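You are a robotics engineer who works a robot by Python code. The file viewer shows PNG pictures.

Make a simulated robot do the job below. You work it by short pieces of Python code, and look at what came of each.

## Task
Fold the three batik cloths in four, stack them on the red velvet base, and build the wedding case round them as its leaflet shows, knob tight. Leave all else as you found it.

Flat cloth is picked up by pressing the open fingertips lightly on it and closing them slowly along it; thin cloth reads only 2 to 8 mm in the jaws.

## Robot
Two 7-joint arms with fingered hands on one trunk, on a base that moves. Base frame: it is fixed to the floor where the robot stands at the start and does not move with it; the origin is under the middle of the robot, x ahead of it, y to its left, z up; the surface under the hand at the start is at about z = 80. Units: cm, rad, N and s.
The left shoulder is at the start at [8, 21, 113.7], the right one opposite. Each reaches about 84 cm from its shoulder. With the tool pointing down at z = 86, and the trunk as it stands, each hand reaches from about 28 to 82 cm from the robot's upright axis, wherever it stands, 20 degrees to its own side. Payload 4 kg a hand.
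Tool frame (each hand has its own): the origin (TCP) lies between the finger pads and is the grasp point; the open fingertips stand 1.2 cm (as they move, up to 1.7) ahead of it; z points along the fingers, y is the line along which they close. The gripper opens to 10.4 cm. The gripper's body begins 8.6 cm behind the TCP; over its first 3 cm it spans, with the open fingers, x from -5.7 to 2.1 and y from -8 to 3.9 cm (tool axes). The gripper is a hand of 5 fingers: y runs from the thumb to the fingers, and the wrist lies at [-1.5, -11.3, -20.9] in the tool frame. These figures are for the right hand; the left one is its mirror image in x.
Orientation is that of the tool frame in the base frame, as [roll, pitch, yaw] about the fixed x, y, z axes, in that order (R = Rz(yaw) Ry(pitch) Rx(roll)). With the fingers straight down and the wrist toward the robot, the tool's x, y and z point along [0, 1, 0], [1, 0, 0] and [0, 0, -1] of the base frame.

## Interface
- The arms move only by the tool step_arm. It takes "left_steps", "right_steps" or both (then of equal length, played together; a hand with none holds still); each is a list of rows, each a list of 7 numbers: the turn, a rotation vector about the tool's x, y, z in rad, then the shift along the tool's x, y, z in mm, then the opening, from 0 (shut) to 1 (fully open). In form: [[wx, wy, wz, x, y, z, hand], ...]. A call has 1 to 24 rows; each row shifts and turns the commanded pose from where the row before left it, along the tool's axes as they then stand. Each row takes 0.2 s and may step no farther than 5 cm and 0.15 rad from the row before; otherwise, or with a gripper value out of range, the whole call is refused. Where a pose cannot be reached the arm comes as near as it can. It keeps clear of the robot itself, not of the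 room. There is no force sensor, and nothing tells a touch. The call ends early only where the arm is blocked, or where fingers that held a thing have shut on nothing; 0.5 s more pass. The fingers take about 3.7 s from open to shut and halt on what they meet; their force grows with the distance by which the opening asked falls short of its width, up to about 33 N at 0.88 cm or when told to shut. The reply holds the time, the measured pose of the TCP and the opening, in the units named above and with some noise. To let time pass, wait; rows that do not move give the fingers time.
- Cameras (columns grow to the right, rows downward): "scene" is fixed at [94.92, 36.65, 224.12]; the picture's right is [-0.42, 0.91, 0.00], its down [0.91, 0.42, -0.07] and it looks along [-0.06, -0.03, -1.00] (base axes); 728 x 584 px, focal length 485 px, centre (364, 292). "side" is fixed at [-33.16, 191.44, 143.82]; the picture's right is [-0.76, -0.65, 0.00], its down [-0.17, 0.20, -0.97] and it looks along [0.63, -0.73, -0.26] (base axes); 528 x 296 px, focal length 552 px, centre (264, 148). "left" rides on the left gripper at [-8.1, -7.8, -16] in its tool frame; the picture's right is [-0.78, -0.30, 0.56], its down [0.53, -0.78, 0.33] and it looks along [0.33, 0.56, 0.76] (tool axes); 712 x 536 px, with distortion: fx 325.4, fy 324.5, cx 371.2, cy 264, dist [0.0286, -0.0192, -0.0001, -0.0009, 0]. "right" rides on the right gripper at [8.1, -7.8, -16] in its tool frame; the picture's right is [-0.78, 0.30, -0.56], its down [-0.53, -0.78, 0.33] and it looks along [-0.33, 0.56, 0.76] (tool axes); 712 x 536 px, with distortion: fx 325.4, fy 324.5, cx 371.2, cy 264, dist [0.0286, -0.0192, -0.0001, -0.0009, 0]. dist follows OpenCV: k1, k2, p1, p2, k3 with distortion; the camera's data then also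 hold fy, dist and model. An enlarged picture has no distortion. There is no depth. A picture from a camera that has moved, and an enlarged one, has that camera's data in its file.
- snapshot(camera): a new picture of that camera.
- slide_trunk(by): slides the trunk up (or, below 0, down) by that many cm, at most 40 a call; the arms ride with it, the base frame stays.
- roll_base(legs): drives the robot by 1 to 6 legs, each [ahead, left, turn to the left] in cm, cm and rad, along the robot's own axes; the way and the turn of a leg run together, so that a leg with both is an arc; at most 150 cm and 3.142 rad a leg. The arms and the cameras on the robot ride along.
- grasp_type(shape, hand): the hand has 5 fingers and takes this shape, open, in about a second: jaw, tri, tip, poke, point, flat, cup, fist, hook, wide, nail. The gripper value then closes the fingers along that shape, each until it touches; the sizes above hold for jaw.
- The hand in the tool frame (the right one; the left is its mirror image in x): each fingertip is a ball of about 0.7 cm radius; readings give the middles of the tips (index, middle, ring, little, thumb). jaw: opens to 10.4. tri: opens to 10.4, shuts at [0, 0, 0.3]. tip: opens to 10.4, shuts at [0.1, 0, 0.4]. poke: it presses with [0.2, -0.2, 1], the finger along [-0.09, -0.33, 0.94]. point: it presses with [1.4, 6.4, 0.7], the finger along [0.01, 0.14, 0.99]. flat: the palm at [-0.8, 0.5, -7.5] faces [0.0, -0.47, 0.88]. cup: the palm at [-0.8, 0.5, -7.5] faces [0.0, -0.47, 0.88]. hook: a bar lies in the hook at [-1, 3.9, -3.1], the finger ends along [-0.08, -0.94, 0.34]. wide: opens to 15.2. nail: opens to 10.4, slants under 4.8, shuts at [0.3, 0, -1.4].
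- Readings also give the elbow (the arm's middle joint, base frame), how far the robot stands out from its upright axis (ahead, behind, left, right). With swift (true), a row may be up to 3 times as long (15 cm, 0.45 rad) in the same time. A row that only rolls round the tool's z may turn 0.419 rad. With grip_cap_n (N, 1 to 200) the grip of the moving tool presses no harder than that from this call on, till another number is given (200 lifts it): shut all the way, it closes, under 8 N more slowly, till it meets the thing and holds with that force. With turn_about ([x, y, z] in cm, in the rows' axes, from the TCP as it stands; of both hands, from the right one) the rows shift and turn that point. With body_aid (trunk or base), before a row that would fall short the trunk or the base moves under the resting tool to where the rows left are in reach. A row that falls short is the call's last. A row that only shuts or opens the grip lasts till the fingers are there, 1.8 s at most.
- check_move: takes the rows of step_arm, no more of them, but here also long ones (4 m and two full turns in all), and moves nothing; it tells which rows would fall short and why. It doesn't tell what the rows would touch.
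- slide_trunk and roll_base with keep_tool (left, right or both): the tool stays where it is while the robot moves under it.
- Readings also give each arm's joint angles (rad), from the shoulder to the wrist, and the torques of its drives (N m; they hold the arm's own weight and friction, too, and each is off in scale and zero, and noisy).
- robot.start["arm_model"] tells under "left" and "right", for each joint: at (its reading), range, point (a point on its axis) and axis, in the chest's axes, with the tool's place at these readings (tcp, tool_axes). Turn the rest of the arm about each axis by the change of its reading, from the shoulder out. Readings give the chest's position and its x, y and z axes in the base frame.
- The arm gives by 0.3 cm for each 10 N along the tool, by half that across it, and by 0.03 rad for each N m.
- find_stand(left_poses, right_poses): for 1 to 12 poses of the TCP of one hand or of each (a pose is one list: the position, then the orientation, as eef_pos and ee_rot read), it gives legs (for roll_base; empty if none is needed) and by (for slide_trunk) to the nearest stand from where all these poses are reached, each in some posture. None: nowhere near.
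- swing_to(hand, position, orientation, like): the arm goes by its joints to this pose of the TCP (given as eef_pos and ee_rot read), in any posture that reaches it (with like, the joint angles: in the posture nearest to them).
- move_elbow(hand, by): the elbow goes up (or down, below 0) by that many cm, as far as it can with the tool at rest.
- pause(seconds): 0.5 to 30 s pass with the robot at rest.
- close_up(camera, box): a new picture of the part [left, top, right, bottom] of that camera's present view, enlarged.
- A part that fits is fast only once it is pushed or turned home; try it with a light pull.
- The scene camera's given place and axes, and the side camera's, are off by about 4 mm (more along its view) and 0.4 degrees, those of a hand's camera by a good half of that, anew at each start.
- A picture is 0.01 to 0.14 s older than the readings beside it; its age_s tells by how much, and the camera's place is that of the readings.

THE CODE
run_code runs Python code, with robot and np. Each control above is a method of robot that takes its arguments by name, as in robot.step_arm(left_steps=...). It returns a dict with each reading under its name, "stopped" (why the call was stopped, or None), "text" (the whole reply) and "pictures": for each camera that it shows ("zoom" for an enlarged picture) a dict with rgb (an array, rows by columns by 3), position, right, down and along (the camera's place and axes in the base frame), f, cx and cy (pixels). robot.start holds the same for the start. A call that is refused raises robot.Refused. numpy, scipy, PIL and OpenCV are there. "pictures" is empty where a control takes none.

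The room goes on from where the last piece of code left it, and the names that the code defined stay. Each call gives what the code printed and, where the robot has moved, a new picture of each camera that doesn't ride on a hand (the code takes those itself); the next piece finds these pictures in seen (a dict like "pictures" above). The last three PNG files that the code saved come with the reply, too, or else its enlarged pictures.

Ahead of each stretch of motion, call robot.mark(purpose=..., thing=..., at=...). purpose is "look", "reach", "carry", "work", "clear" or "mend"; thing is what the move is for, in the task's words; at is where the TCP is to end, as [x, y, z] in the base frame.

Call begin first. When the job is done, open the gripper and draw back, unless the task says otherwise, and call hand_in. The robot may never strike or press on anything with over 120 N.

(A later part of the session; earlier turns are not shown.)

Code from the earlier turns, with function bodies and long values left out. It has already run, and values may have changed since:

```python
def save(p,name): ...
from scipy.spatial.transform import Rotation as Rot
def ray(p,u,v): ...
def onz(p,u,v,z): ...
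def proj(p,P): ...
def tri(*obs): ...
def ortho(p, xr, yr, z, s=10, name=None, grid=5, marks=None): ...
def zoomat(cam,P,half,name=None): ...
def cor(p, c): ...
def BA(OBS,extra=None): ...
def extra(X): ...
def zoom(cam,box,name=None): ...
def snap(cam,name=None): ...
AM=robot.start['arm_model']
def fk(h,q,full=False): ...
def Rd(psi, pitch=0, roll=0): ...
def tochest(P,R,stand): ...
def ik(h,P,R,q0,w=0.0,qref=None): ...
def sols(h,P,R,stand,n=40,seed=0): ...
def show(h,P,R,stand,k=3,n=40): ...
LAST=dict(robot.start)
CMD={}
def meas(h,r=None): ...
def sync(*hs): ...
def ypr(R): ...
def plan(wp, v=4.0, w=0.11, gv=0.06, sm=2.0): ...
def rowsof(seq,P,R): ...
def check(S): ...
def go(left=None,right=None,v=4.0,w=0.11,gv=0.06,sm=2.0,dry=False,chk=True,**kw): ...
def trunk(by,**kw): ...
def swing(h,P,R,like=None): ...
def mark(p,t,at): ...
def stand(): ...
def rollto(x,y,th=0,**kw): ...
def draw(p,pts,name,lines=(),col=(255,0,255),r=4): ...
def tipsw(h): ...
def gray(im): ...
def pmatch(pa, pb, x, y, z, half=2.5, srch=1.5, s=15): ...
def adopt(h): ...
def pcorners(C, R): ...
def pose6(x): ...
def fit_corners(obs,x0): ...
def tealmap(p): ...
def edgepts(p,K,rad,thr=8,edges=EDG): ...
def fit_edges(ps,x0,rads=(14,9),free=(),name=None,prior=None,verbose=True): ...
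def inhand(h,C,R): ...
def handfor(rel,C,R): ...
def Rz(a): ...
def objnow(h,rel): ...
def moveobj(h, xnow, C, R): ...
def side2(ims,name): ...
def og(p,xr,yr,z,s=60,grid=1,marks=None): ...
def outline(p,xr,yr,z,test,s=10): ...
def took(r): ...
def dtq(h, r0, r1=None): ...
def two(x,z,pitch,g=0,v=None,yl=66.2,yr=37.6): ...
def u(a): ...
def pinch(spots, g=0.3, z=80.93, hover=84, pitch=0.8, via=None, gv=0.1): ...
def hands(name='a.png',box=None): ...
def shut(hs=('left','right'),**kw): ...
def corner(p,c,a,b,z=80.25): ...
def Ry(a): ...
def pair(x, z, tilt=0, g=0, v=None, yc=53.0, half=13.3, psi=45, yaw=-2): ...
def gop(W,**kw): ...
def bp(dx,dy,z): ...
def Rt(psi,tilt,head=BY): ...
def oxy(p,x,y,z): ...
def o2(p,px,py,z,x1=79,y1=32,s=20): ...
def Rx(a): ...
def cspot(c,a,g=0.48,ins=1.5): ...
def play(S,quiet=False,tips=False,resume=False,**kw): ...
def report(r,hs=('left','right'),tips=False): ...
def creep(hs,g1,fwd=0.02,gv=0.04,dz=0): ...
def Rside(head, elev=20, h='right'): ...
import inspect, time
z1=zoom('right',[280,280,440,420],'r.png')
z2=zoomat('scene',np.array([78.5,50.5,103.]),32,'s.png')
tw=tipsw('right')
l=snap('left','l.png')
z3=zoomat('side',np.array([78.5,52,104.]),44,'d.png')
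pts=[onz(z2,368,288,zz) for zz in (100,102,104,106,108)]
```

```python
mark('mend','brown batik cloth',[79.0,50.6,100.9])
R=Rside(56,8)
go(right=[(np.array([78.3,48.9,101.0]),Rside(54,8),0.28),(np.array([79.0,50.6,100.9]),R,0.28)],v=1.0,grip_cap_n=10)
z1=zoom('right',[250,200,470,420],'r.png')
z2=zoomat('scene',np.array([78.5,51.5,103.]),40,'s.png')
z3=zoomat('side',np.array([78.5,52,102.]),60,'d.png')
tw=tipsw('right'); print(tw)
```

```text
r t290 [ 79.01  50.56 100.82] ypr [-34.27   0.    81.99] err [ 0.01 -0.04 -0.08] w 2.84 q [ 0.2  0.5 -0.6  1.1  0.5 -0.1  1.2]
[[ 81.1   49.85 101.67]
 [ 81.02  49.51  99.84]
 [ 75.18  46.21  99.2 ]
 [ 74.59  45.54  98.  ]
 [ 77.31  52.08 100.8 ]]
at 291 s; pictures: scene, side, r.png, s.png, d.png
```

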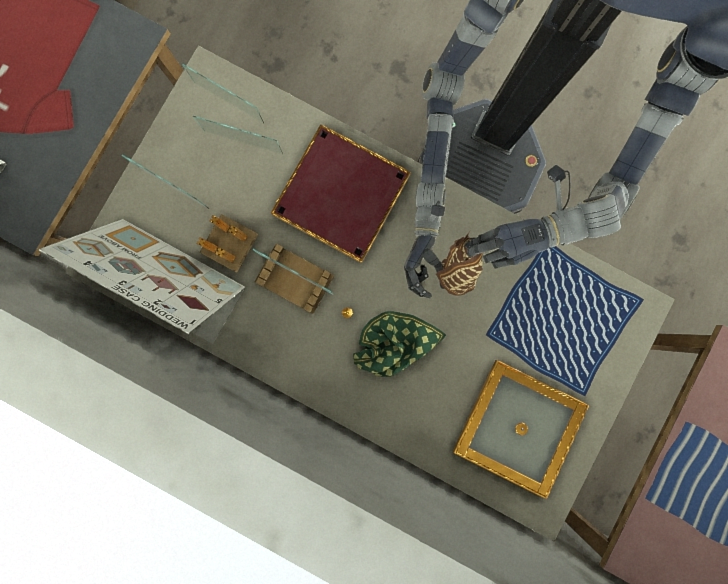

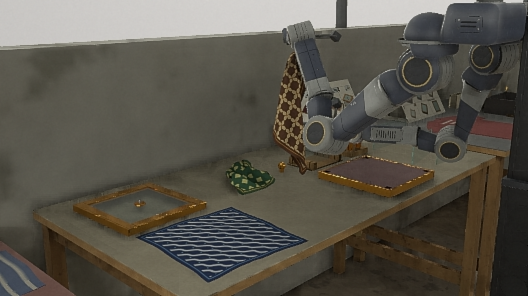

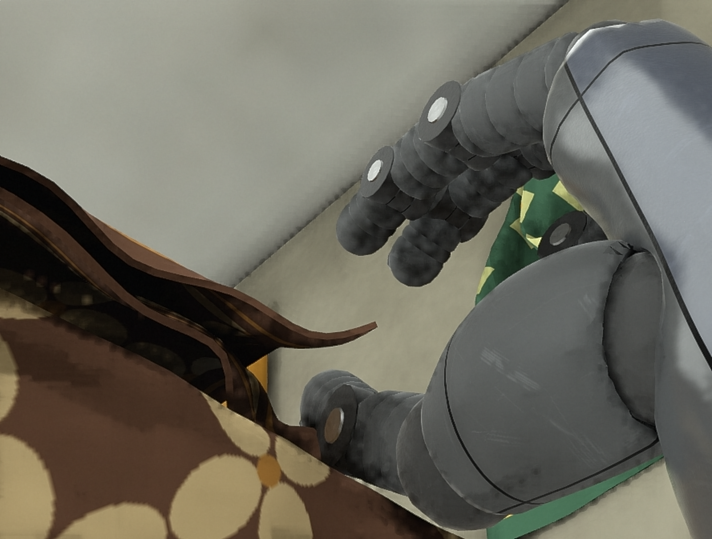

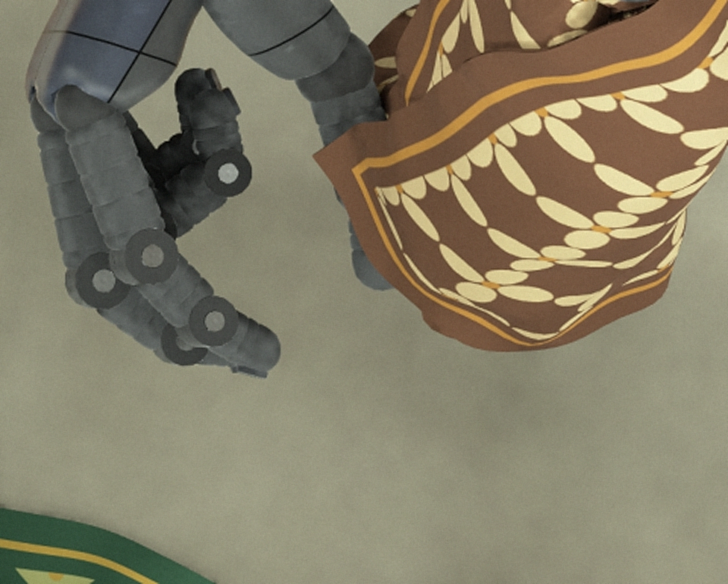

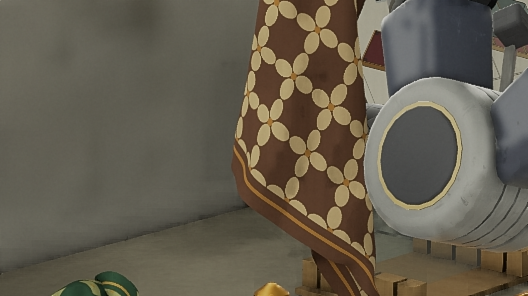

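```python
c2=tri((z1,376,324),(z2,313,154)); print(c2)
for uv in [(357,170),(393,197),(520,90),(505,147),(385,285),(440,335),(530,350)]:
    print(uv,[np.round(onz(z2,*uv,zz),1) for zz in (102.5,105)])
```

```text
(array([ 75.55,  48.79, 102.82]), [0.04, 0.04])
(357, 170) [array([ 75.4,  50.1, 102.5]), array([ 75.8,  49.8, 105. ])]
(393, 197) [array([ 75.7,  51.3, 102.5]), array([ 76.1,  51. , 105. ])]
(520, 90) [array([ 71.4,  53.3, 102.5]), array([ 71.9,  52.9, 105. ])]
(505, 147) [array([ 73.1,  53.5, 102.5]), array([ 73.5,  53.2, 105. ])]
(385, 285) [array([ 78. ,  52.1, 102.5]), array([ 78.3,  51.8, 105. ])]
(440, 335) [array([ 78.6,  54.1, 102.5]), array([ 79. ,  53.7, 105. ])]
(530, 350) [array([ 77.9,  56.5, 102.5]), array([ 78.3,  56.1, 105. ])]
at 291 s; pictures: none, as the robot has not moved
```

```python
Pm,Rm=meas('right')[:2]
tt=Rm.T@(tw[4]-Pm); print(tt)
R0=Rside(56,8)
def rollup(R,a):
    # turn about tool z so that y points up by a deg
    for s_ in (1,-1):
        Rn=R@Rz(s_*a)
        if Rn[2,1]>0: return Rn
print(np.round(rollup(R0,30),2), np.round(Rz(30),2))
R1=rollup(R0,15); R2=rollup(R0,30)
Pa=np.array([76.0,51.9,101.2])-R1@tt; Pb=np.array([75.6,51.9,102.9])-R2@tt
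print(Pa,Pb)
go(right=[(Pa,R1,0.28),(Pb,R2,0.28)],v=1.0,dry=True)
```

```text
[ 0.02 -2.26  0.3 ]
[[-0.35  0.76  0.55]
 [ 0.38 -0.43  0.82]
 [ 0.86  0.5  -0.14]] [[ 0.87 -0.5   0.  ]
 [ 0.5   0.87  0.  ]
 [ 0.    0.    1.  ]]
[ 77.69  50.5  101.8 ] [ 77.15  50.68 104.04]
7 rows every row is in reach
right fingertips at the last pose, as now bent (base frame): [[78.7, 50.5, 105.7], [79.3, 49.7, 104.3], [74.4, 45.5, 102.3], [74.4, 44.5, 101.3], [75.5, 51.9, 102.8]]
at 291 s; pictures: scene, side
```

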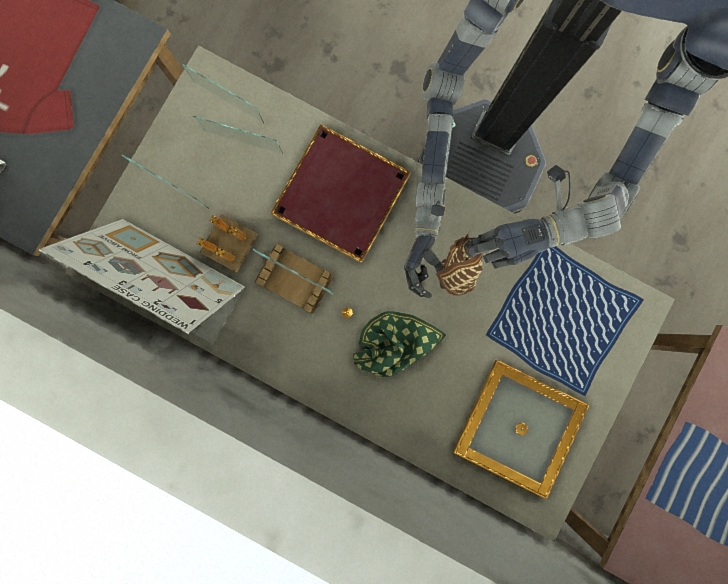

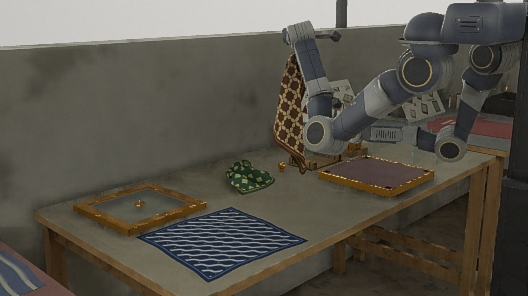

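```python
mark('reach','brown batik cloth',list(np.round(Pb,1)))
go(right=[(Pa,R1,0.28),(Pb,R2,0.28)],v=1.0,grip_cap_n=10)
z1=zoom('right',[250,200,470,420],'r.png')
z2=zoomat('scene',np.array([77,51.5,103.]),40,'s.png')
tw=tipsw('right'); print(tw)
```

```text
r t292 [ 77.16  50.64 103.95] ypr [-29.65 -29.7   80.52] err [ 0.01 -0.04 -0.09] w 2.84 q [ 0.5  0.5 -1.   1.1  0.3  0.3  1.2]
[[ 78.71  50.46 105.73]
 [ 79.4   49.64 104.21]
 [ 74.39  45.55 102.31]
 [ 74.36  44.52 101.24]
 [ 75.61  51.86 102.8 ]]
at 293 s; pictures: scene, side, r.png, s.png
```

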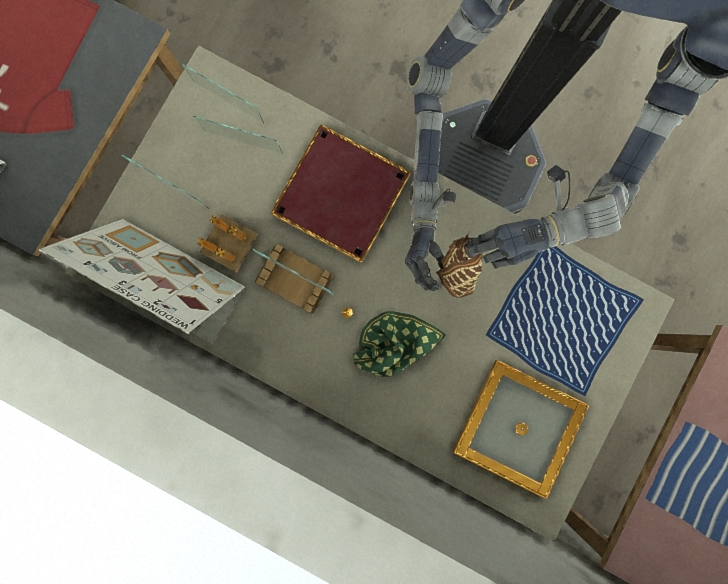

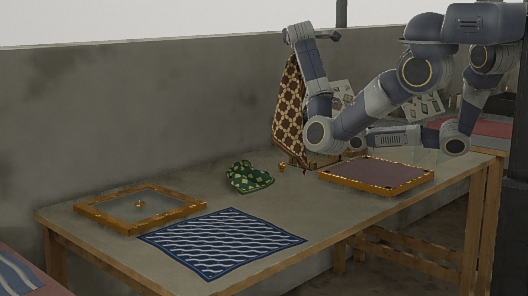

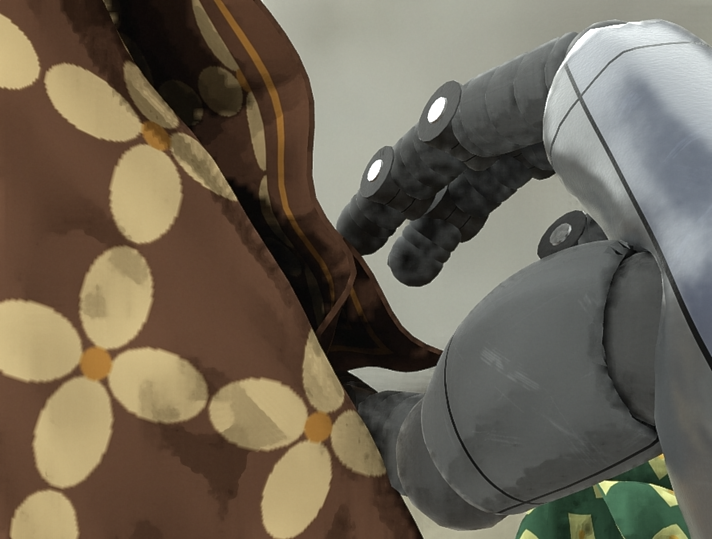

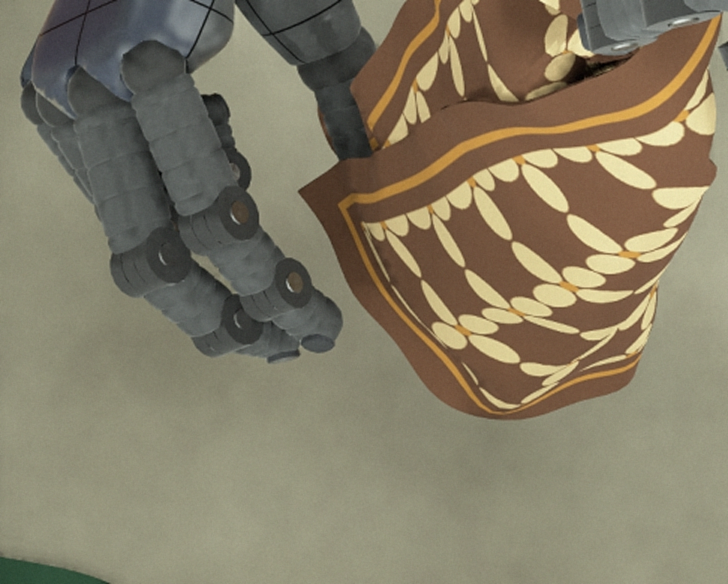

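```python
print(proj(z2,tw[4]),proj(z2,tw[0]),proj(z2,tw[1]))
Pc=Pb-1.7*R2[:,1]+0.3*R2[:,2]+0.4*R2[:,0]
mark('reach','brown batik cloth',list(np.round(Pc,1)))
go(right=[(Pc,R2,0.0)],v=1.0,gv=0.06,grip_cap_n=10,resume=True)
shut(('right',),grip_cap_n=10)
z1=zoom('right',[250,200,470,420],'r.png')
z2=zoomat('scene',np.array([76,51.5,103.]),40,'s.png')
tw=tipsw('right'); print(tw)
```

```text
[395.84 253.4 ] [321.65 324.13] [275.68 338.17]
r t296 [ 75.9   51.79 103.43] ypr [-29.67 -29.6   80.59] err [ 0.01 -0.02 -0.07] w 0.0 q [ 0.5  0.5 -1.   1.1  0.3  0.3  1.1]
r t296 [ 75.9   51.79 103.43] ypr [-29.67 -29.6   80.59] err [ 0.01 -0.02 -0.07] w 0.0 q [ 0.5  0.5 -1.   1.1  0.3  0.3  1.1]
   tips [0.71, -0.04, 0.32] [-0.73, 0.12, 0.54] [0.01, -1.09, 0.4]
[[ 75.81  52.34 103.97]
 [ 76.54  51.9  102.79]
 [ 72.68  45.71 101.97]
 [ 72.74  44.94 100.97]
 [ 75.3   52.59 102.84]]
at 297 s; pictures: scene, side, r.png, s.png
```

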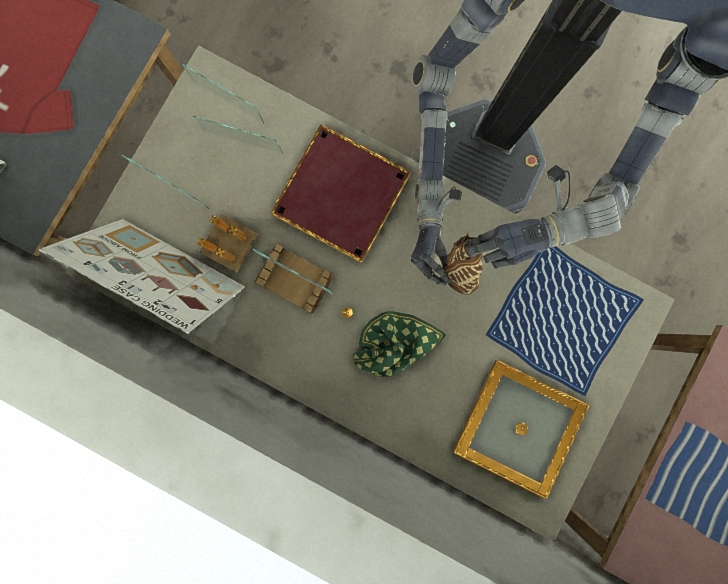

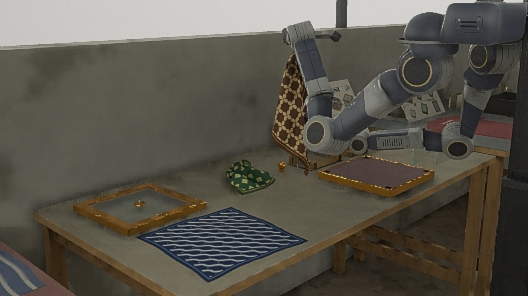

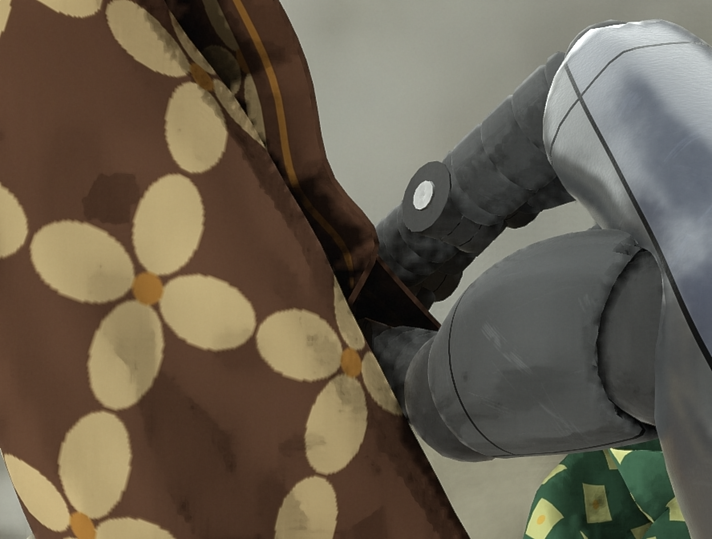

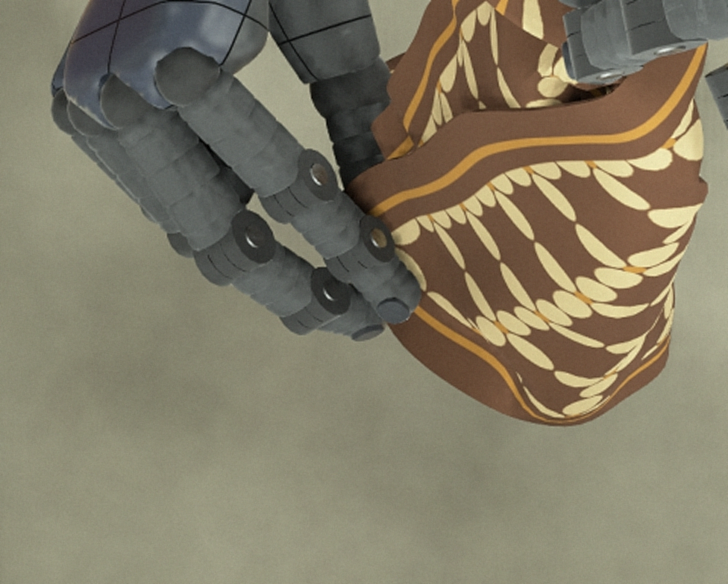

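```python
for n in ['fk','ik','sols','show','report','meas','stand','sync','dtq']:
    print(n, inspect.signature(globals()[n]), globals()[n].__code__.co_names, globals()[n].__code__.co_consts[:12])
am=robot.start['arm_model']
for h in am: print(h,[ (np.round(j['range'],2).tolist()) for j in am[h]['joints']] if 'joints' in am[h] else am[h].keys())
print({k:v for k,v in LAST.items() if k not in('pictures','text')} if isinstance(LAST,dict) else type(LAST))
```

```text
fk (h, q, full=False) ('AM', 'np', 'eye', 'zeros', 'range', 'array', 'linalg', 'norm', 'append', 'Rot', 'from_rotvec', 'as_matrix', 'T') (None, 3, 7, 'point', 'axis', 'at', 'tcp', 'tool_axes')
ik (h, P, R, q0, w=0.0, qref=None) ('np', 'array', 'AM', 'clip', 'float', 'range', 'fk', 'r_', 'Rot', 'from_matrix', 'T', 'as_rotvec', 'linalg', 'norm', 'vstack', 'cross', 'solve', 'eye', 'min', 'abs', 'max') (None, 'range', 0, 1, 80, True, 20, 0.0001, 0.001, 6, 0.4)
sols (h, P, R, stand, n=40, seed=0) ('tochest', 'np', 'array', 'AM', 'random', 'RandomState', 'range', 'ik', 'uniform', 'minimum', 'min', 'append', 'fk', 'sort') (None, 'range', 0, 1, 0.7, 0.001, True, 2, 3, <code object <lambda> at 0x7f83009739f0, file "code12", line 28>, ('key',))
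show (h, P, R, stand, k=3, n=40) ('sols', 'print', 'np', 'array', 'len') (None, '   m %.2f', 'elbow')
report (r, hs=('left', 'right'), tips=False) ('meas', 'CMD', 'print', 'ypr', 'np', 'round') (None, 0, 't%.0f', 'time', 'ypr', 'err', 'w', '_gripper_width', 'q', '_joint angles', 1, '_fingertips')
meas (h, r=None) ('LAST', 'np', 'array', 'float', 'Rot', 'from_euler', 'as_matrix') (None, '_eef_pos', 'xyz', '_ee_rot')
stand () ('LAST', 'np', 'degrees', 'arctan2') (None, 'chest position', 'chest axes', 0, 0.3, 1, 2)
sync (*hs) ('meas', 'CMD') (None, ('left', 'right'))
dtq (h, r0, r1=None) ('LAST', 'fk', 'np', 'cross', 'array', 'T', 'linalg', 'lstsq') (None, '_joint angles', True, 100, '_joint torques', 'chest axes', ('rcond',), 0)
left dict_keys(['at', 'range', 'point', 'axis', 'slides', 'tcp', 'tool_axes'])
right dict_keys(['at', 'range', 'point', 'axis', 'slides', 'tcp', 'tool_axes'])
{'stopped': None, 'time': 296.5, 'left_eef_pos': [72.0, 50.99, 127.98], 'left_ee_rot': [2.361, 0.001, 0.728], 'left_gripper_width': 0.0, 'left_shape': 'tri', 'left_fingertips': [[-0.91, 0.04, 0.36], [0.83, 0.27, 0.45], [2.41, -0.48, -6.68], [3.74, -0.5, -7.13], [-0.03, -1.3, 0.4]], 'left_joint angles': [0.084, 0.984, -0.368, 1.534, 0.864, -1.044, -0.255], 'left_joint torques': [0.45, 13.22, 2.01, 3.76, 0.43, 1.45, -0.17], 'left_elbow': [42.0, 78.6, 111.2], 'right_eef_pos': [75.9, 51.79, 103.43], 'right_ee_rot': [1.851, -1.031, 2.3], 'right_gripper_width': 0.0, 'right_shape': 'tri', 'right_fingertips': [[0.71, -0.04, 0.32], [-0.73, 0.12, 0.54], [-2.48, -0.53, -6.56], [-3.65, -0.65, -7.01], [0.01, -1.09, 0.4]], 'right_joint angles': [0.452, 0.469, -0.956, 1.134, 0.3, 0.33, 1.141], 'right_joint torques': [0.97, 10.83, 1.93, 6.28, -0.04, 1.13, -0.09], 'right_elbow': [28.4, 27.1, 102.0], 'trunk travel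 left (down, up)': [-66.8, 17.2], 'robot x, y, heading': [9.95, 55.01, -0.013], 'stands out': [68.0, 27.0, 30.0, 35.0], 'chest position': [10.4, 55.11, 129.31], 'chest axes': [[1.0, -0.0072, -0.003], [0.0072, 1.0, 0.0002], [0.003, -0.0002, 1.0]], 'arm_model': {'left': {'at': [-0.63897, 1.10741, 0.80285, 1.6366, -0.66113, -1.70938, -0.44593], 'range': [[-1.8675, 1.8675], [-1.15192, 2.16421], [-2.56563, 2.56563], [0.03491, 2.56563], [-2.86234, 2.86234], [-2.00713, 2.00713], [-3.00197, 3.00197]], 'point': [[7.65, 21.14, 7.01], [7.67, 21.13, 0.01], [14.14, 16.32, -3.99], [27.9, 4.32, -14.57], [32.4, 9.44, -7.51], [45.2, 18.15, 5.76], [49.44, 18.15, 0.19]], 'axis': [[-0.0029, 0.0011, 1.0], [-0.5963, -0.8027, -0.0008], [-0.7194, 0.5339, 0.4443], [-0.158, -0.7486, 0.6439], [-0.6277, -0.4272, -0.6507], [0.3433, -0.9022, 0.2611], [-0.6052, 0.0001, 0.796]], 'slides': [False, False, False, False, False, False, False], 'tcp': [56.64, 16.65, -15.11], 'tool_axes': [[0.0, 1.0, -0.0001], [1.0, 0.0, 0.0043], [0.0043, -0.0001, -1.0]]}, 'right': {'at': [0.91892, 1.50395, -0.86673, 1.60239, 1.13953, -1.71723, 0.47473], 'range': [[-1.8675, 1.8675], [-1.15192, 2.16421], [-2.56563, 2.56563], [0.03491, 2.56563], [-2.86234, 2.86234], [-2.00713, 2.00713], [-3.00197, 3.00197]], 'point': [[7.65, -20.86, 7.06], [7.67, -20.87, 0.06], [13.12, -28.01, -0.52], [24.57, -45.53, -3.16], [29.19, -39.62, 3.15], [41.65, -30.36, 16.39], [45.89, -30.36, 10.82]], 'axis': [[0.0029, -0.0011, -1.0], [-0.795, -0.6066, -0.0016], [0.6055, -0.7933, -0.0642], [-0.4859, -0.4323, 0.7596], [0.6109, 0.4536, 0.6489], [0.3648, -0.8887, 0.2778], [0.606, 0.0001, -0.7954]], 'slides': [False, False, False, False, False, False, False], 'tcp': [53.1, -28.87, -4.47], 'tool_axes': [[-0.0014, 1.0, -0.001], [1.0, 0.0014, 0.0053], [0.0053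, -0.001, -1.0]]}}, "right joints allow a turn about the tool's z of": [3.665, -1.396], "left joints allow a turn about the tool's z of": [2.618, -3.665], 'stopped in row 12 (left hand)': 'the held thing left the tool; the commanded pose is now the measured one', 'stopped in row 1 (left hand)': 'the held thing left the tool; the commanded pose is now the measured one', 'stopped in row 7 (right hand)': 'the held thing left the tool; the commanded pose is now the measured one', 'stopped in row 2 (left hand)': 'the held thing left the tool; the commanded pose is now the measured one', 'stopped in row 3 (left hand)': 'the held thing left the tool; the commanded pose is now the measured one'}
at 297 s; pictures: none, as the robot has not moved
```

```python
def follow(h,poses,st,q0=None,n=8,verbose=True):
    # follow straight segments with min-norm IK from q0; st = (x,y,heading_deg,chest z)
    q=np.array(LAST[h+'_joint angles'] if q0 is None else q0,float)
    rng=np.array(AM[h]['range'])
    pc,Rc=fk(h,q)[:2]
    out=[]
    for P_,R_ in poses:
        pt,Rt_=tochest(np.array(P_,float),R_,st)
        rv=Rot.from_matrix(Rt_@Rc.T).as_rotvec()
        for k in range(1,n+1):
            res=ik(h,pc+(pt-pc)*k/n,Rot.from_rotvec(rv*k/n).as_matrix()@Rc,q)
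            q=np.array(res[0])
        pc,Rc=pt,Rt_
        pf,Rf=fk(h,q)[:2]
        err=np.linalg.norm(pf-pt); 
        mg=np.minimum(q-rng[:,0],rng[:,1]-q)
        out.append((q.copy(),err,mg.min()))
        if verbose: print(h[0],np.round(P_,1),'err %.2f'%err,'margin %.2f (j%d)'%(mg.min(),mg.argmin()+1),np.round(q,1))
    return out
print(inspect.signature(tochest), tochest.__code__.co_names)
TH=-30; Cc=np.array([65.,52.,0])
def u3(d): return np.array([np.cos(np.radians(d)),np.sin(np.radians(d)),0.])
def pr(s,z,tl=0,half=13.5,Cc=Cc,TH=TH,dl=15,dr=-10):
    e=u3(TH); m=u3(TH+90)
    ax=np.cross(np.array([0,0,-1.]),m)  # tips fingers toward +m
    T=Rot.from_rotvec(ax*np.radians(tl)).as_matrix()
    PL=Cc-half*e+s*m+[0,0,z]; PR=Cc+half*e+s*m+[0,0,z]
    return (PL,T@Rd(TH-90+dl)),(PR,T@Rd(TH+90+dr))
path=[pr(-8.5,116,10),pr(-8,111,5),pr(13,91,0),pr(8,95,10),pr(0,92,25),pr(-5,85,35)]
for st in [(10,55,0,129.3),(17,55,0,129.3),(17,52,0,135)]:
    print(st)
    for i,h in enumerate(('left','right')): follow(h,[p_[i] for p_ in path],st)
```

```text
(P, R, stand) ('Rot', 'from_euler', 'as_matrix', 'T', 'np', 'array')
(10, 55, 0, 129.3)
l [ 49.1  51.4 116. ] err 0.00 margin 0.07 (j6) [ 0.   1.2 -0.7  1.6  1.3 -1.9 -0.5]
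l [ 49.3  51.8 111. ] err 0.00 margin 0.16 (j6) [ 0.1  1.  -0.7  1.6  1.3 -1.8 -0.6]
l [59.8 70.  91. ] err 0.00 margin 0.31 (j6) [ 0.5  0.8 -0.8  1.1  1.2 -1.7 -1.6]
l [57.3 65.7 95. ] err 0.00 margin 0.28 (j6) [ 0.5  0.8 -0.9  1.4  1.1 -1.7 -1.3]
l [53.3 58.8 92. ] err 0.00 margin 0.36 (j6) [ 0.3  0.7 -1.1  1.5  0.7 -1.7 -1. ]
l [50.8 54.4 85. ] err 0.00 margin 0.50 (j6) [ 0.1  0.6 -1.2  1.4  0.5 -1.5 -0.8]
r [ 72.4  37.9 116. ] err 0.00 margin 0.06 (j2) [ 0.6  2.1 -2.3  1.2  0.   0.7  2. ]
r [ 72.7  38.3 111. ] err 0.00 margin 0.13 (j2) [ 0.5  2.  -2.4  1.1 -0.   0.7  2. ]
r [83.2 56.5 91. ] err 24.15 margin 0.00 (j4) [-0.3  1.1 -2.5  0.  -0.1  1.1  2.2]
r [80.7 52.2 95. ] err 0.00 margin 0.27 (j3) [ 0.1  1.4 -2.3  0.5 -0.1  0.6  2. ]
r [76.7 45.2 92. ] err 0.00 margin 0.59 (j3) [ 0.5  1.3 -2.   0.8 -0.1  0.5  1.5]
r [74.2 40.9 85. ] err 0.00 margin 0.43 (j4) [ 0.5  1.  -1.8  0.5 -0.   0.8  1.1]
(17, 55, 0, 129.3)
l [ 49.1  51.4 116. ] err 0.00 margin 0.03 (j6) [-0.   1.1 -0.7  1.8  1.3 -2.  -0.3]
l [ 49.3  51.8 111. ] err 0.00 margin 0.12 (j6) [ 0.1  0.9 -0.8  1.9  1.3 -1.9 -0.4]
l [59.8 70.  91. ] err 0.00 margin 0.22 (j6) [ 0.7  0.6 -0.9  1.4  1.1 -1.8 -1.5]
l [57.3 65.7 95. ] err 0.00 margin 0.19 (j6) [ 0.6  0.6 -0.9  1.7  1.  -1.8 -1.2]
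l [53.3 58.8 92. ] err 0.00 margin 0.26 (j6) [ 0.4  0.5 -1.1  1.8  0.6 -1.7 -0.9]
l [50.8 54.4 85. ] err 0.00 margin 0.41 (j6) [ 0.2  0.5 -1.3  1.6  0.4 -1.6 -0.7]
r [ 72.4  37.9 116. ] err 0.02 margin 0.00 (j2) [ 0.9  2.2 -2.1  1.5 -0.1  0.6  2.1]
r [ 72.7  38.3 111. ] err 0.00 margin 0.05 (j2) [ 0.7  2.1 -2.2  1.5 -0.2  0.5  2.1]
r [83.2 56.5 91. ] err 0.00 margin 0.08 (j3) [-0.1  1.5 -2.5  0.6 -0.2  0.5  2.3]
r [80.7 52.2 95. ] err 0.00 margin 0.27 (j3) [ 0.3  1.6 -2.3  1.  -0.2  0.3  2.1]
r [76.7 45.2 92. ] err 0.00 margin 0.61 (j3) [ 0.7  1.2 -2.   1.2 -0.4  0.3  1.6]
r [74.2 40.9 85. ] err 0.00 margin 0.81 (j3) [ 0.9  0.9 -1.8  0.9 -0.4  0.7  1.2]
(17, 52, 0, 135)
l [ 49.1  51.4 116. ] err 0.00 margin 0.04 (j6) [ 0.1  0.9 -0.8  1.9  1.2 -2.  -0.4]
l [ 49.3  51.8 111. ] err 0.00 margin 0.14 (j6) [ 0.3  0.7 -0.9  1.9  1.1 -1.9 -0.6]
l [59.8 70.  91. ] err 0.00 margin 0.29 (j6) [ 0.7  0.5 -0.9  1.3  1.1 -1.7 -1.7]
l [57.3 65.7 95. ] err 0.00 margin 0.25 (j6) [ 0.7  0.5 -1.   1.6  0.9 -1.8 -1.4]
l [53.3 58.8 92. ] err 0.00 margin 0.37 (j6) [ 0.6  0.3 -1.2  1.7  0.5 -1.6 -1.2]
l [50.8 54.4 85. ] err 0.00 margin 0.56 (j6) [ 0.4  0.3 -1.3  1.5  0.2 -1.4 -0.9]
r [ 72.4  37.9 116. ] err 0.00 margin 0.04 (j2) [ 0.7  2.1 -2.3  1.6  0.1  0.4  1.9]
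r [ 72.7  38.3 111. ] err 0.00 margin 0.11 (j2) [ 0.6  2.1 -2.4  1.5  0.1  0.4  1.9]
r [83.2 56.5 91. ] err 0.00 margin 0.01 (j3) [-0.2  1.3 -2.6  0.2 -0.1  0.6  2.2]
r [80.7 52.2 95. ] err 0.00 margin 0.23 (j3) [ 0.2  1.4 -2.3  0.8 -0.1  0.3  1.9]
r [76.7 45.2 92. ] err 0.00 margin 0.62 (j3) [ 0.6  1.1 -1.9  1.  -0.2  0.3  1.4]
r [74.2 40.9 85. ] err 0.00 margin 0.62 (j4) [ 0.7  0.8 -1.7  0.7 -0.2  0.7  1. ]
at 297 s; pictures: none, as the robot has not moved
```

```python
TH=-35
def pr(s,z,pl=0,prr=0,half=13.5,Cc=None,dl=20,dr=-20,v=None,g=0):
    Cc=globals()['Cc'] if Cc is None else Cc
    e=u3(TH); m=u3(TH+90)
    PL=Cc-half*e+s*m+[0,0,z]; PR=Cc+half*e+s*m+[0,0,z]
    ex=(g,) if v is None else (g,v)
    return (PL,Rd(TH-90+dl,pl))+ex,(PR,Rd(TH+90+dr,prr))+ex
path=[pr(-8.5,115,10,20),pr(-8,110,10,20),pr(13,91,10,15),pr(8,95,0,20),pr(0,92,-15,25),pr(-5,85,-30,35)]
for st in [(10,55,0,129.3),(17,52,0,129.3),(18,50,0,132)]:
    print(st)
    for i,h in enumerate(('left','right')): follow(h,[p_[i][:2] for p_ in path],st)
```

```text
(10, 55, 0, 129.3)
l [ 49.1  52.8 115. ] err 0.00 margin 0.18 (j6) [ 0.2  1.  -0.6  1.6  1.4 -1.8 -0.7]
l [ 49.4  53.2 110. ] err 0.00 margin 0.22 (j6) [ 0.2  0.8 -0.6  1.7  1.4 -1.8 -0.8]
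l [61.4 70.4 91. ] err 0.00 margin 0.28 (j6) [ 0.4  0.8 -0.7  0.8  1.3 -1.7 -1.7]
l [58.5 66.3 95. ] err 0.00 margin 0.25 (j6) [ 0.4  0.8 -0.7  1.2  1.2 -1.8 -1.4]
l [53.9 59.7 92. ] err 0.00 margin 0.32 (j6) [ 0.3  0.7 -0.9  1.4  0.9 -1.7 -1.1]
l [51.1 55.6 85. ] err 0.00 margin 0.44 (j6) [ 0.1  0.7 -1.1  1.3  0.7 -1.6 -0.9]
r [ 71.2  37.3 115. ] err 0.00 margin 0.02 (j2) [ 0.8  2.1 -2.2  1.5  0.4  0.2  1.8]
r [ 71.5  37.7 110. ] err 0.00 margin 0.18 (j2) [ 0.8  2.  -2.2  1.5  0.3  0.1  1.7]
r [83.5 54.9 91. ] err 0.00 margin 0.00 (j3) [-0.1  1.4 -2.6  0.4  0.3  0.3  2. ]
r [80.6 50.8 95. ] err 0.00 margin 0.32 (j3) [ 0.3  1.5 -2.2  0.9  0.3  0.1  1.7]
r [76.1 44.3 92. ] err 0.00 margin 0.60 (j3) [ 0.6  1.2 -2.   1.1  0.   0.   1.4]
r [73.2 40.2 85. ] err 0.00 margin 0.90 (j4) [ 0.8  0.8 -1.6  0.9 -0.2  0.3  1. ]
(17, 52, 0, 129.3)
l [ 49.1  52.8 115. ] err 0.00 margin 0.10 (j6) [ 0.3  0.8 -0.6  1.9  1.5 -1.9 -0.5]
l [ 49.4  53.2 110. ] err 0.00 margin 0.12 (j6) [ 0.3  0.7 -0.6  2.   1.4 -1.9 -0.7]
l [61.4 70.4 91. ] err 0.00 margin 0.13 (j6) [ 0.7  0.6 -0.7  1.2  1.2 -1.9 -1.7]
l [58.5 66.3 95. ] err 0.00 margin 0.09 (j6) [ 0.6  0.6 -0.7  1.5  1.1 -1.9 -1.4]
l [53.9 59.7 92. ] err 0.00 margin 0.17 (j6) [ 0.5  0.4 -0.9  1.7  0.8 -1.8 -1.1]
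l [51.1 55.6 85. ] err 0.00 margin 0.31 (j6) [ 0.3  0.4 -1.1  1.6  0.4 -1.7 -0.9]
r [ 71.2  37.3 115. ] err 1.08 margin 0.00 (j2) [ 0.9  2.2 -2.1  1.8  0.5  0.   1.7]
r [ 71.5  37.7 110. ] err 0.00 margin 0.17 (j2) [ 0.9  2.  -2.1  1.8  0.4 -0.1  1.6]
r [83.5 54.9 91. ] err 0.00 margin 0.22 (j3) [ 0.1  1.5 -2.3  0.9  0.5 -0.1  1.6]
r [80.6 50.8 95. ] err 0.00 margin 0.46 (j3) [ 0.4  1.4 -2.1  1.2  0.2 -0.2  1.5]
r [76.1 44.3 92. ] err 0.00 margin 0.57 (j3) [ 0.8  1.2 -2.   1.4 -0.1 -0.2  1.4]
r [73.2 40.2 85. ] err 0.00 margin 0.75 (j1) [ 1.1  0.6 -1.8  1.2 -0.5  0.2  1.1]
(18, 50, 0, 132)
l [ 49.1  52.8 115. ] err 0.00 margin 0.06 (j6) [ 0.3  0.7 -0.6  2.   1.5 -1.9 -0.6]
l [ 49.4  53.2 110. ] err 0.00 margin 0.07 (j6) [ 0.4  0.5 -0.7  2.   1.3 -1.9 -0.8]
l [61.4 70.4 91. ] err 0.00 margin 0.13 (j6) [ 0.7  0.6 -0.7  1.1  1.1 -1.9 -1.8]
l [58.5 66.3 95. ] err 0.00 margin 0.09 (j6) [ 0.7  0.5 -0.7  1.5  1.  -1.9 -1.5]
l [53.9 59.7 92. ] err 0.00 margin 0.18 (j6) [ 0.6  0.3 -0.9  1.7  0.7 -1.8 -1.3]
l [51.1 55.6 85. ] err 0.00 margin 0.35 (j6) [ 0.4  0.2 -1.1  1.6  0.3 -1.7 -1.1]
r [ 71.2  37.3 115. ] err 0.00 margin 0.09 (j2) [ 0.9  2.1 -2.   1.9  0.5 -0.1  1.5]
r [ 71.5  37.7 110. ] err 0.00 margin 0.31 (j2) [ 0.9  1.9 -2.1  1.9  0.4 -0.2  1.4]
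r [83.5 54.9 91. ] err 0.00 margin 0.34 (j3) [ 0.   1.3 -2.2  0.8  0.5 -0.1  1.4]
r [80.6 50.8 95. ] err 0.00 margin 0.55 (j3) [ 0.4  1.3 -2.   1.2  0.2 -0.3  1.4]
r [76.1 44.3 92. ] err 0.00 margin 0.62 (j3) [ 0.7  1.  -1.9  1.4 -0.1 -0.2  1.3]
r [73.2 40.2 85. ] err 0.00 margin 0.77 (j1) [ 1.1  0.5 -1.7  1.2 -0.5  0.2  1. ]
at 297 s; pictures: none, as the robot has not moved
```

```python
def slerp(Ra,Rb,f): return Rot.from_rotvec(Rot.from_matrix(Rb@Ra.T).as_rotvec()*f).as_matrix()@Ra
Lh,Rh=pr(-8.5,114.5,12,22,half=13.2)
L0,R0_=CMD['left'],CMD['right']
Lm=(np.array([60.5,52,123.]),slerp(L0[1],Lh[1],0.5),0); Rm_=(np.array([75.,43.5,110.]),slerp(R0_[1],Rh[1],0.5),0)
mark('work','brown batik cloth',list(np.round(Rh[0],1)))
go(left=[Lm,Lh],right=[Rm_,Rh],v=2.0,grip_cap_n=10,resume=True)
z3=zoomat('side',np.array([60,45,100.]),90,'d.png')
hands('a.png')
z2=zoomat('scene',np.array([60,45,105.]),100,'s.png')
```

```text
l t302 [ 49.27  52.66 114.45] ypr [-105.13  -12.01   -0.  ] err [-0.04  0.05 -0.05] w 0.0 q [ 0.2  1.  -0.6  1.7  1.5 -1.8 -0.7]
r t302 [ 70.86  37.47 114.48] ypr [ 34.97 -21.81  -0.19] err [-0.08  0.   -0.02] w 0.0 q [ 0.3  0.8 -0.1  1.6 -2.4  1.5  2.6]
at 305 s; pictures: scene, side, d.png, a.png, s.png
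```

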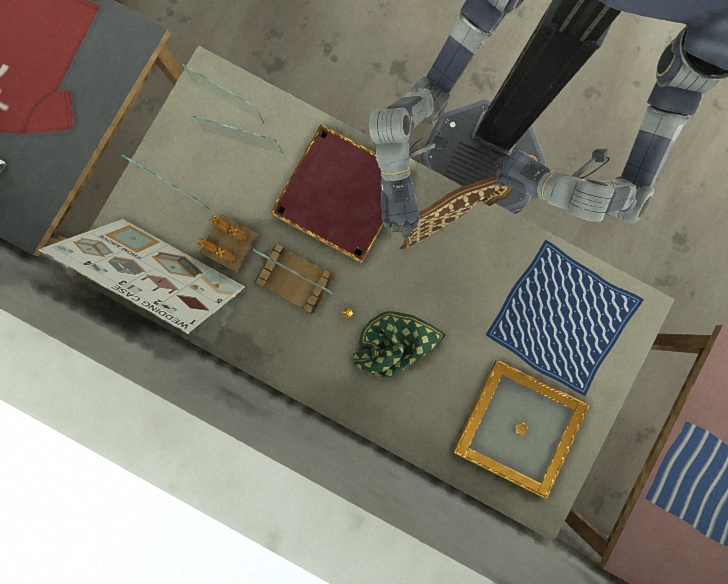

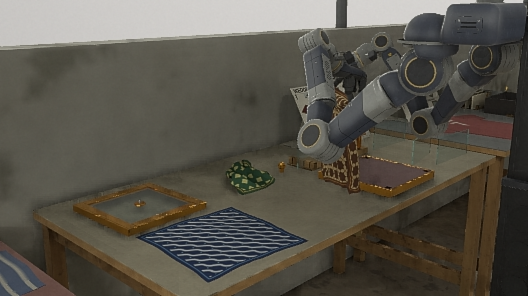

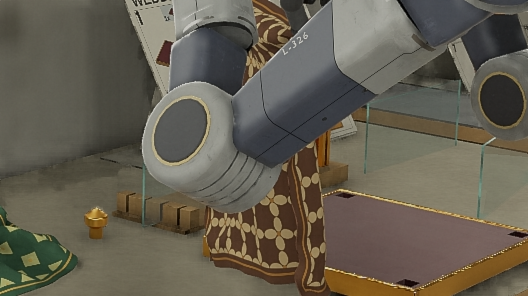

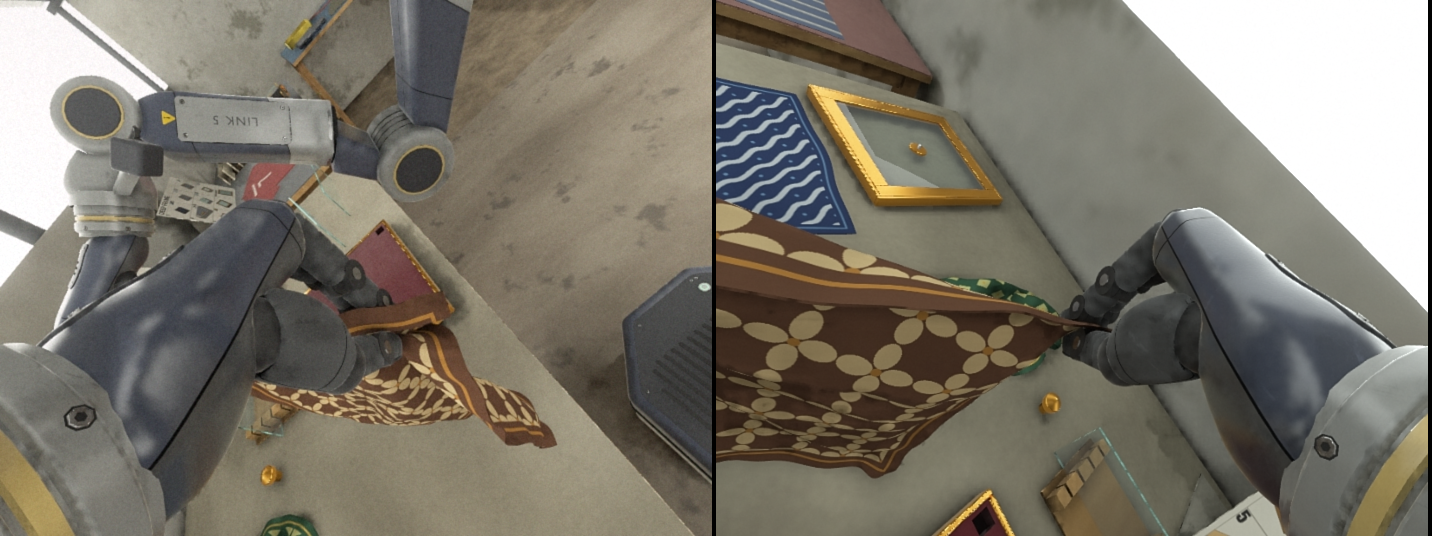

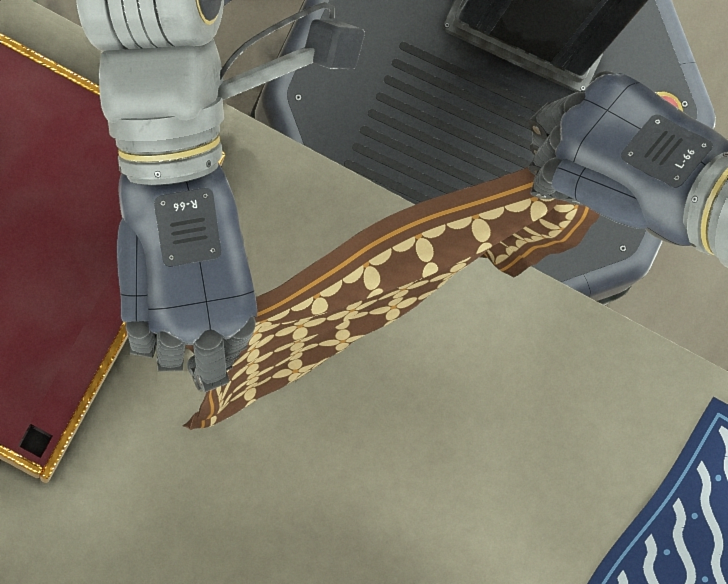

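```python
W=[pr(-6.5,111,10,20,half=13.5),pr(3,101,8,17,half=13.5),pr(12,92.5,5,15,half=13.5)]
mark('work','brown batik cloth',list(np.round(W[-1][1][0],1)))
go(left=[w_[0] for w_ in W],right=[w_[1] for w_ in W],v=2.0,grip_cap_n=10,resume=True)
hands('a.png')
p=snap('scene')
z2=zoomat('scene',np.array([63,52,85.]),100,'s.png')
z3=zoomat('side',np.array([63,52,85.]),80,'d.png')
```

```text
l t310 [60.8  69.63 92.49] ypr [-105.13   -5.08    0.  ] err [-0.02  0.06 -0.01] w 0.0 q [ 0.5  0.8 -0.7  1.   1.3 -1.7 -1.6]
r t310 [82.85 54.05 92.36] ypr [ 34.82 -15.1   -0.12] err [-0.09 -0.04 -0.14] w 0.0 q [-0.1  0.9 -0.2  0.6 -2.5  0.7  2.5]
at 310 s; pictures: scene, side, a.png, s.png, d.png
```

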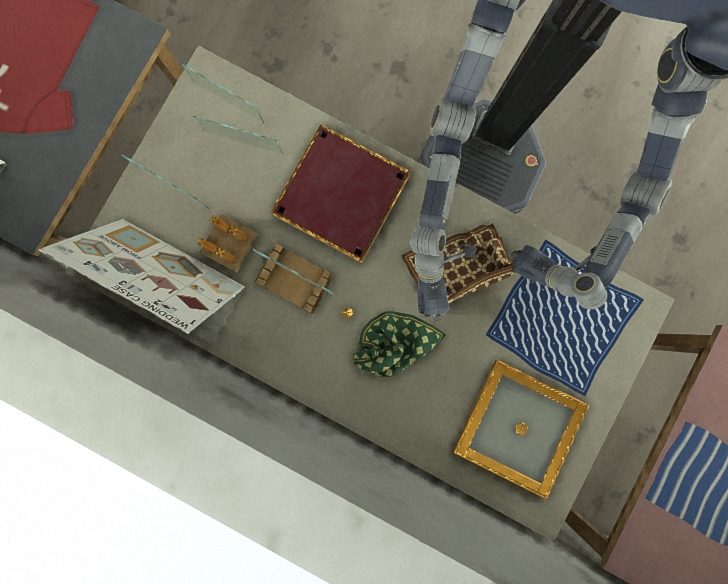

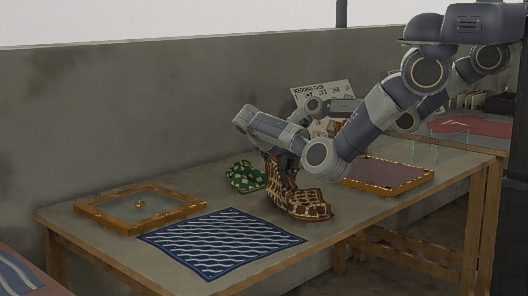

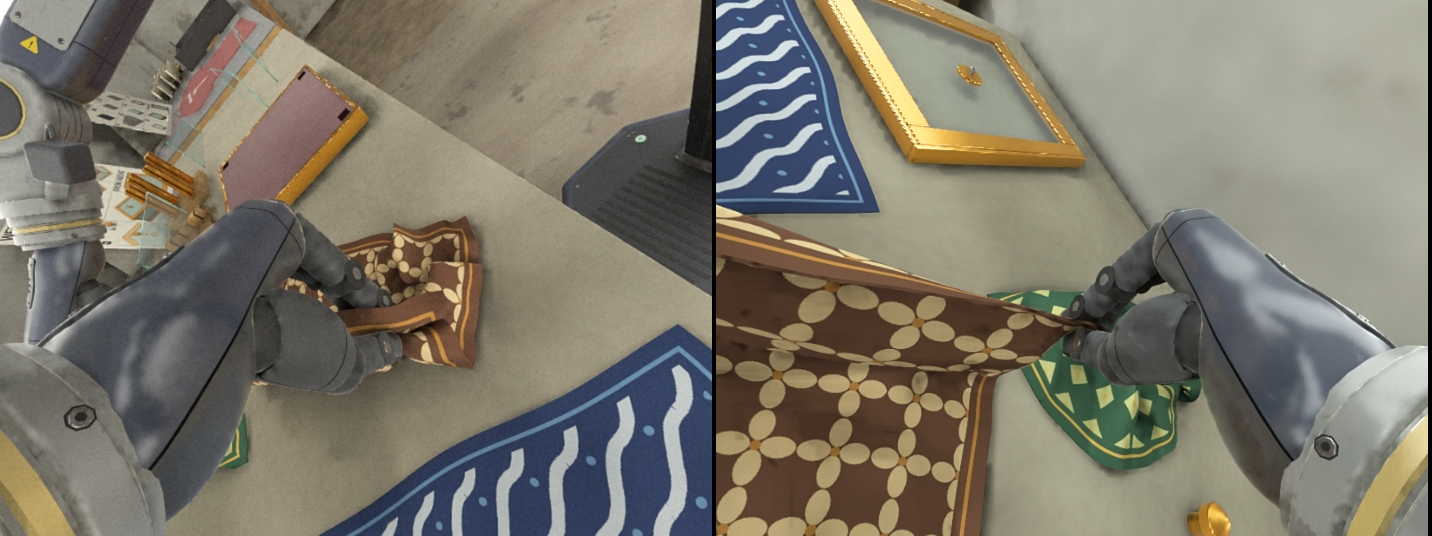

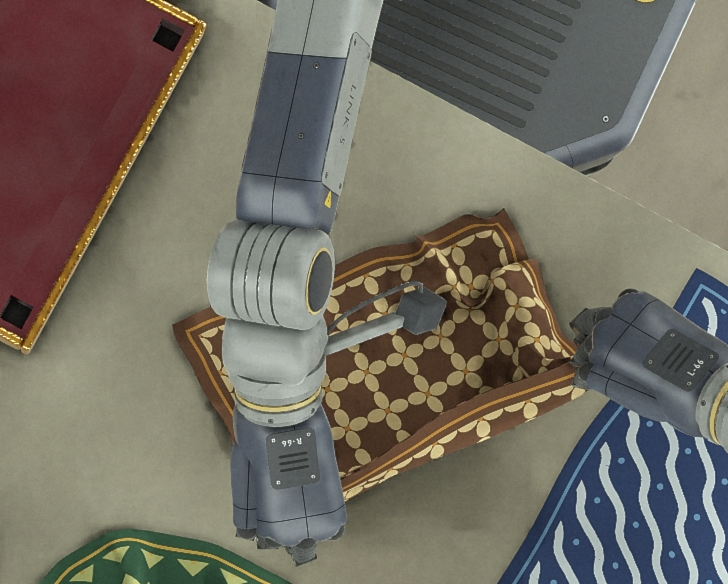

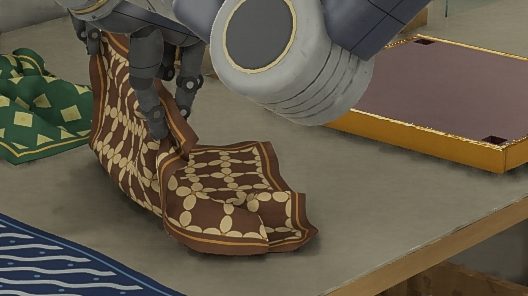

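```python
e=u3(TH); m=u3(TH+90)
def es(P): 
    d=np.array(P)-Cc; return np.round([d@e,d@m,P[2]],1)
print(es(onz(z2,173,325,80.2)),es(onz(z2,505,210,80.8)))
def pr(s,z,pl=0,prr=0,half=13.5,dl=20,dr=-20,v=None,g=0,dzl=0,dsl=0,de=0):
    e=u3(TH); m=u3(TH+90)
    PL=Cc+(de-half)*e+(s+dsl)*m+[0,0,z+dzl]; PR=Cc+(de+half)*e+s*m+[0,0,z]
    ex=(g,) if v is None else (g,v)
    return (PL,Rd(TH-90+dl,pl))+ex,(PR,Rd(TH+90+dr,prr))+ex
def gp(W,**kw):
    kw.setdefault('grip_cap_n',10); kw.setdefault('resume',True)
    return go(left=[w_[0] for w_ in W],right=[w_[1] for w_ in W],**kw)
W=[pr(7,100,8,17,half=13.6,dzl=1),pr(0,107,10,20,half=13.7,dzl=2,dl=12)]
mark('mend','brown batik cloth',list(np.round(W[-1][1][0],1)))
gp(W,v=2.5)
hands('a.png')
z2=zoomat('scene',np.array([63,52,90.]),100,'s.png')
z3=zoomat('side',np.array([60,52,90.]),80,'d.png')
```

```text
[12.2 -6.8 80.2] [-16.3  -1.3  80.8]
l t313 [ 53.81  59.86 109.02] ypr [-113.01   -9.89   -0.12] err [0.03 0.   0.02] w 0.0 q [ 0.5  1.  -0.9  1.4  1.6 -1.8 -1.1]
r t313 [ 76.18  44.21 106.95] ypr [ 34.8  -20.03  -0.18] err [-0.04  0.07 -0.05] w 0.0 q [ 0.1  0.8 -0.2  1.3 -2.5  1.2  2.6]
at 315 s; pictures: scene, side, a.png, s.png, d.png
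```

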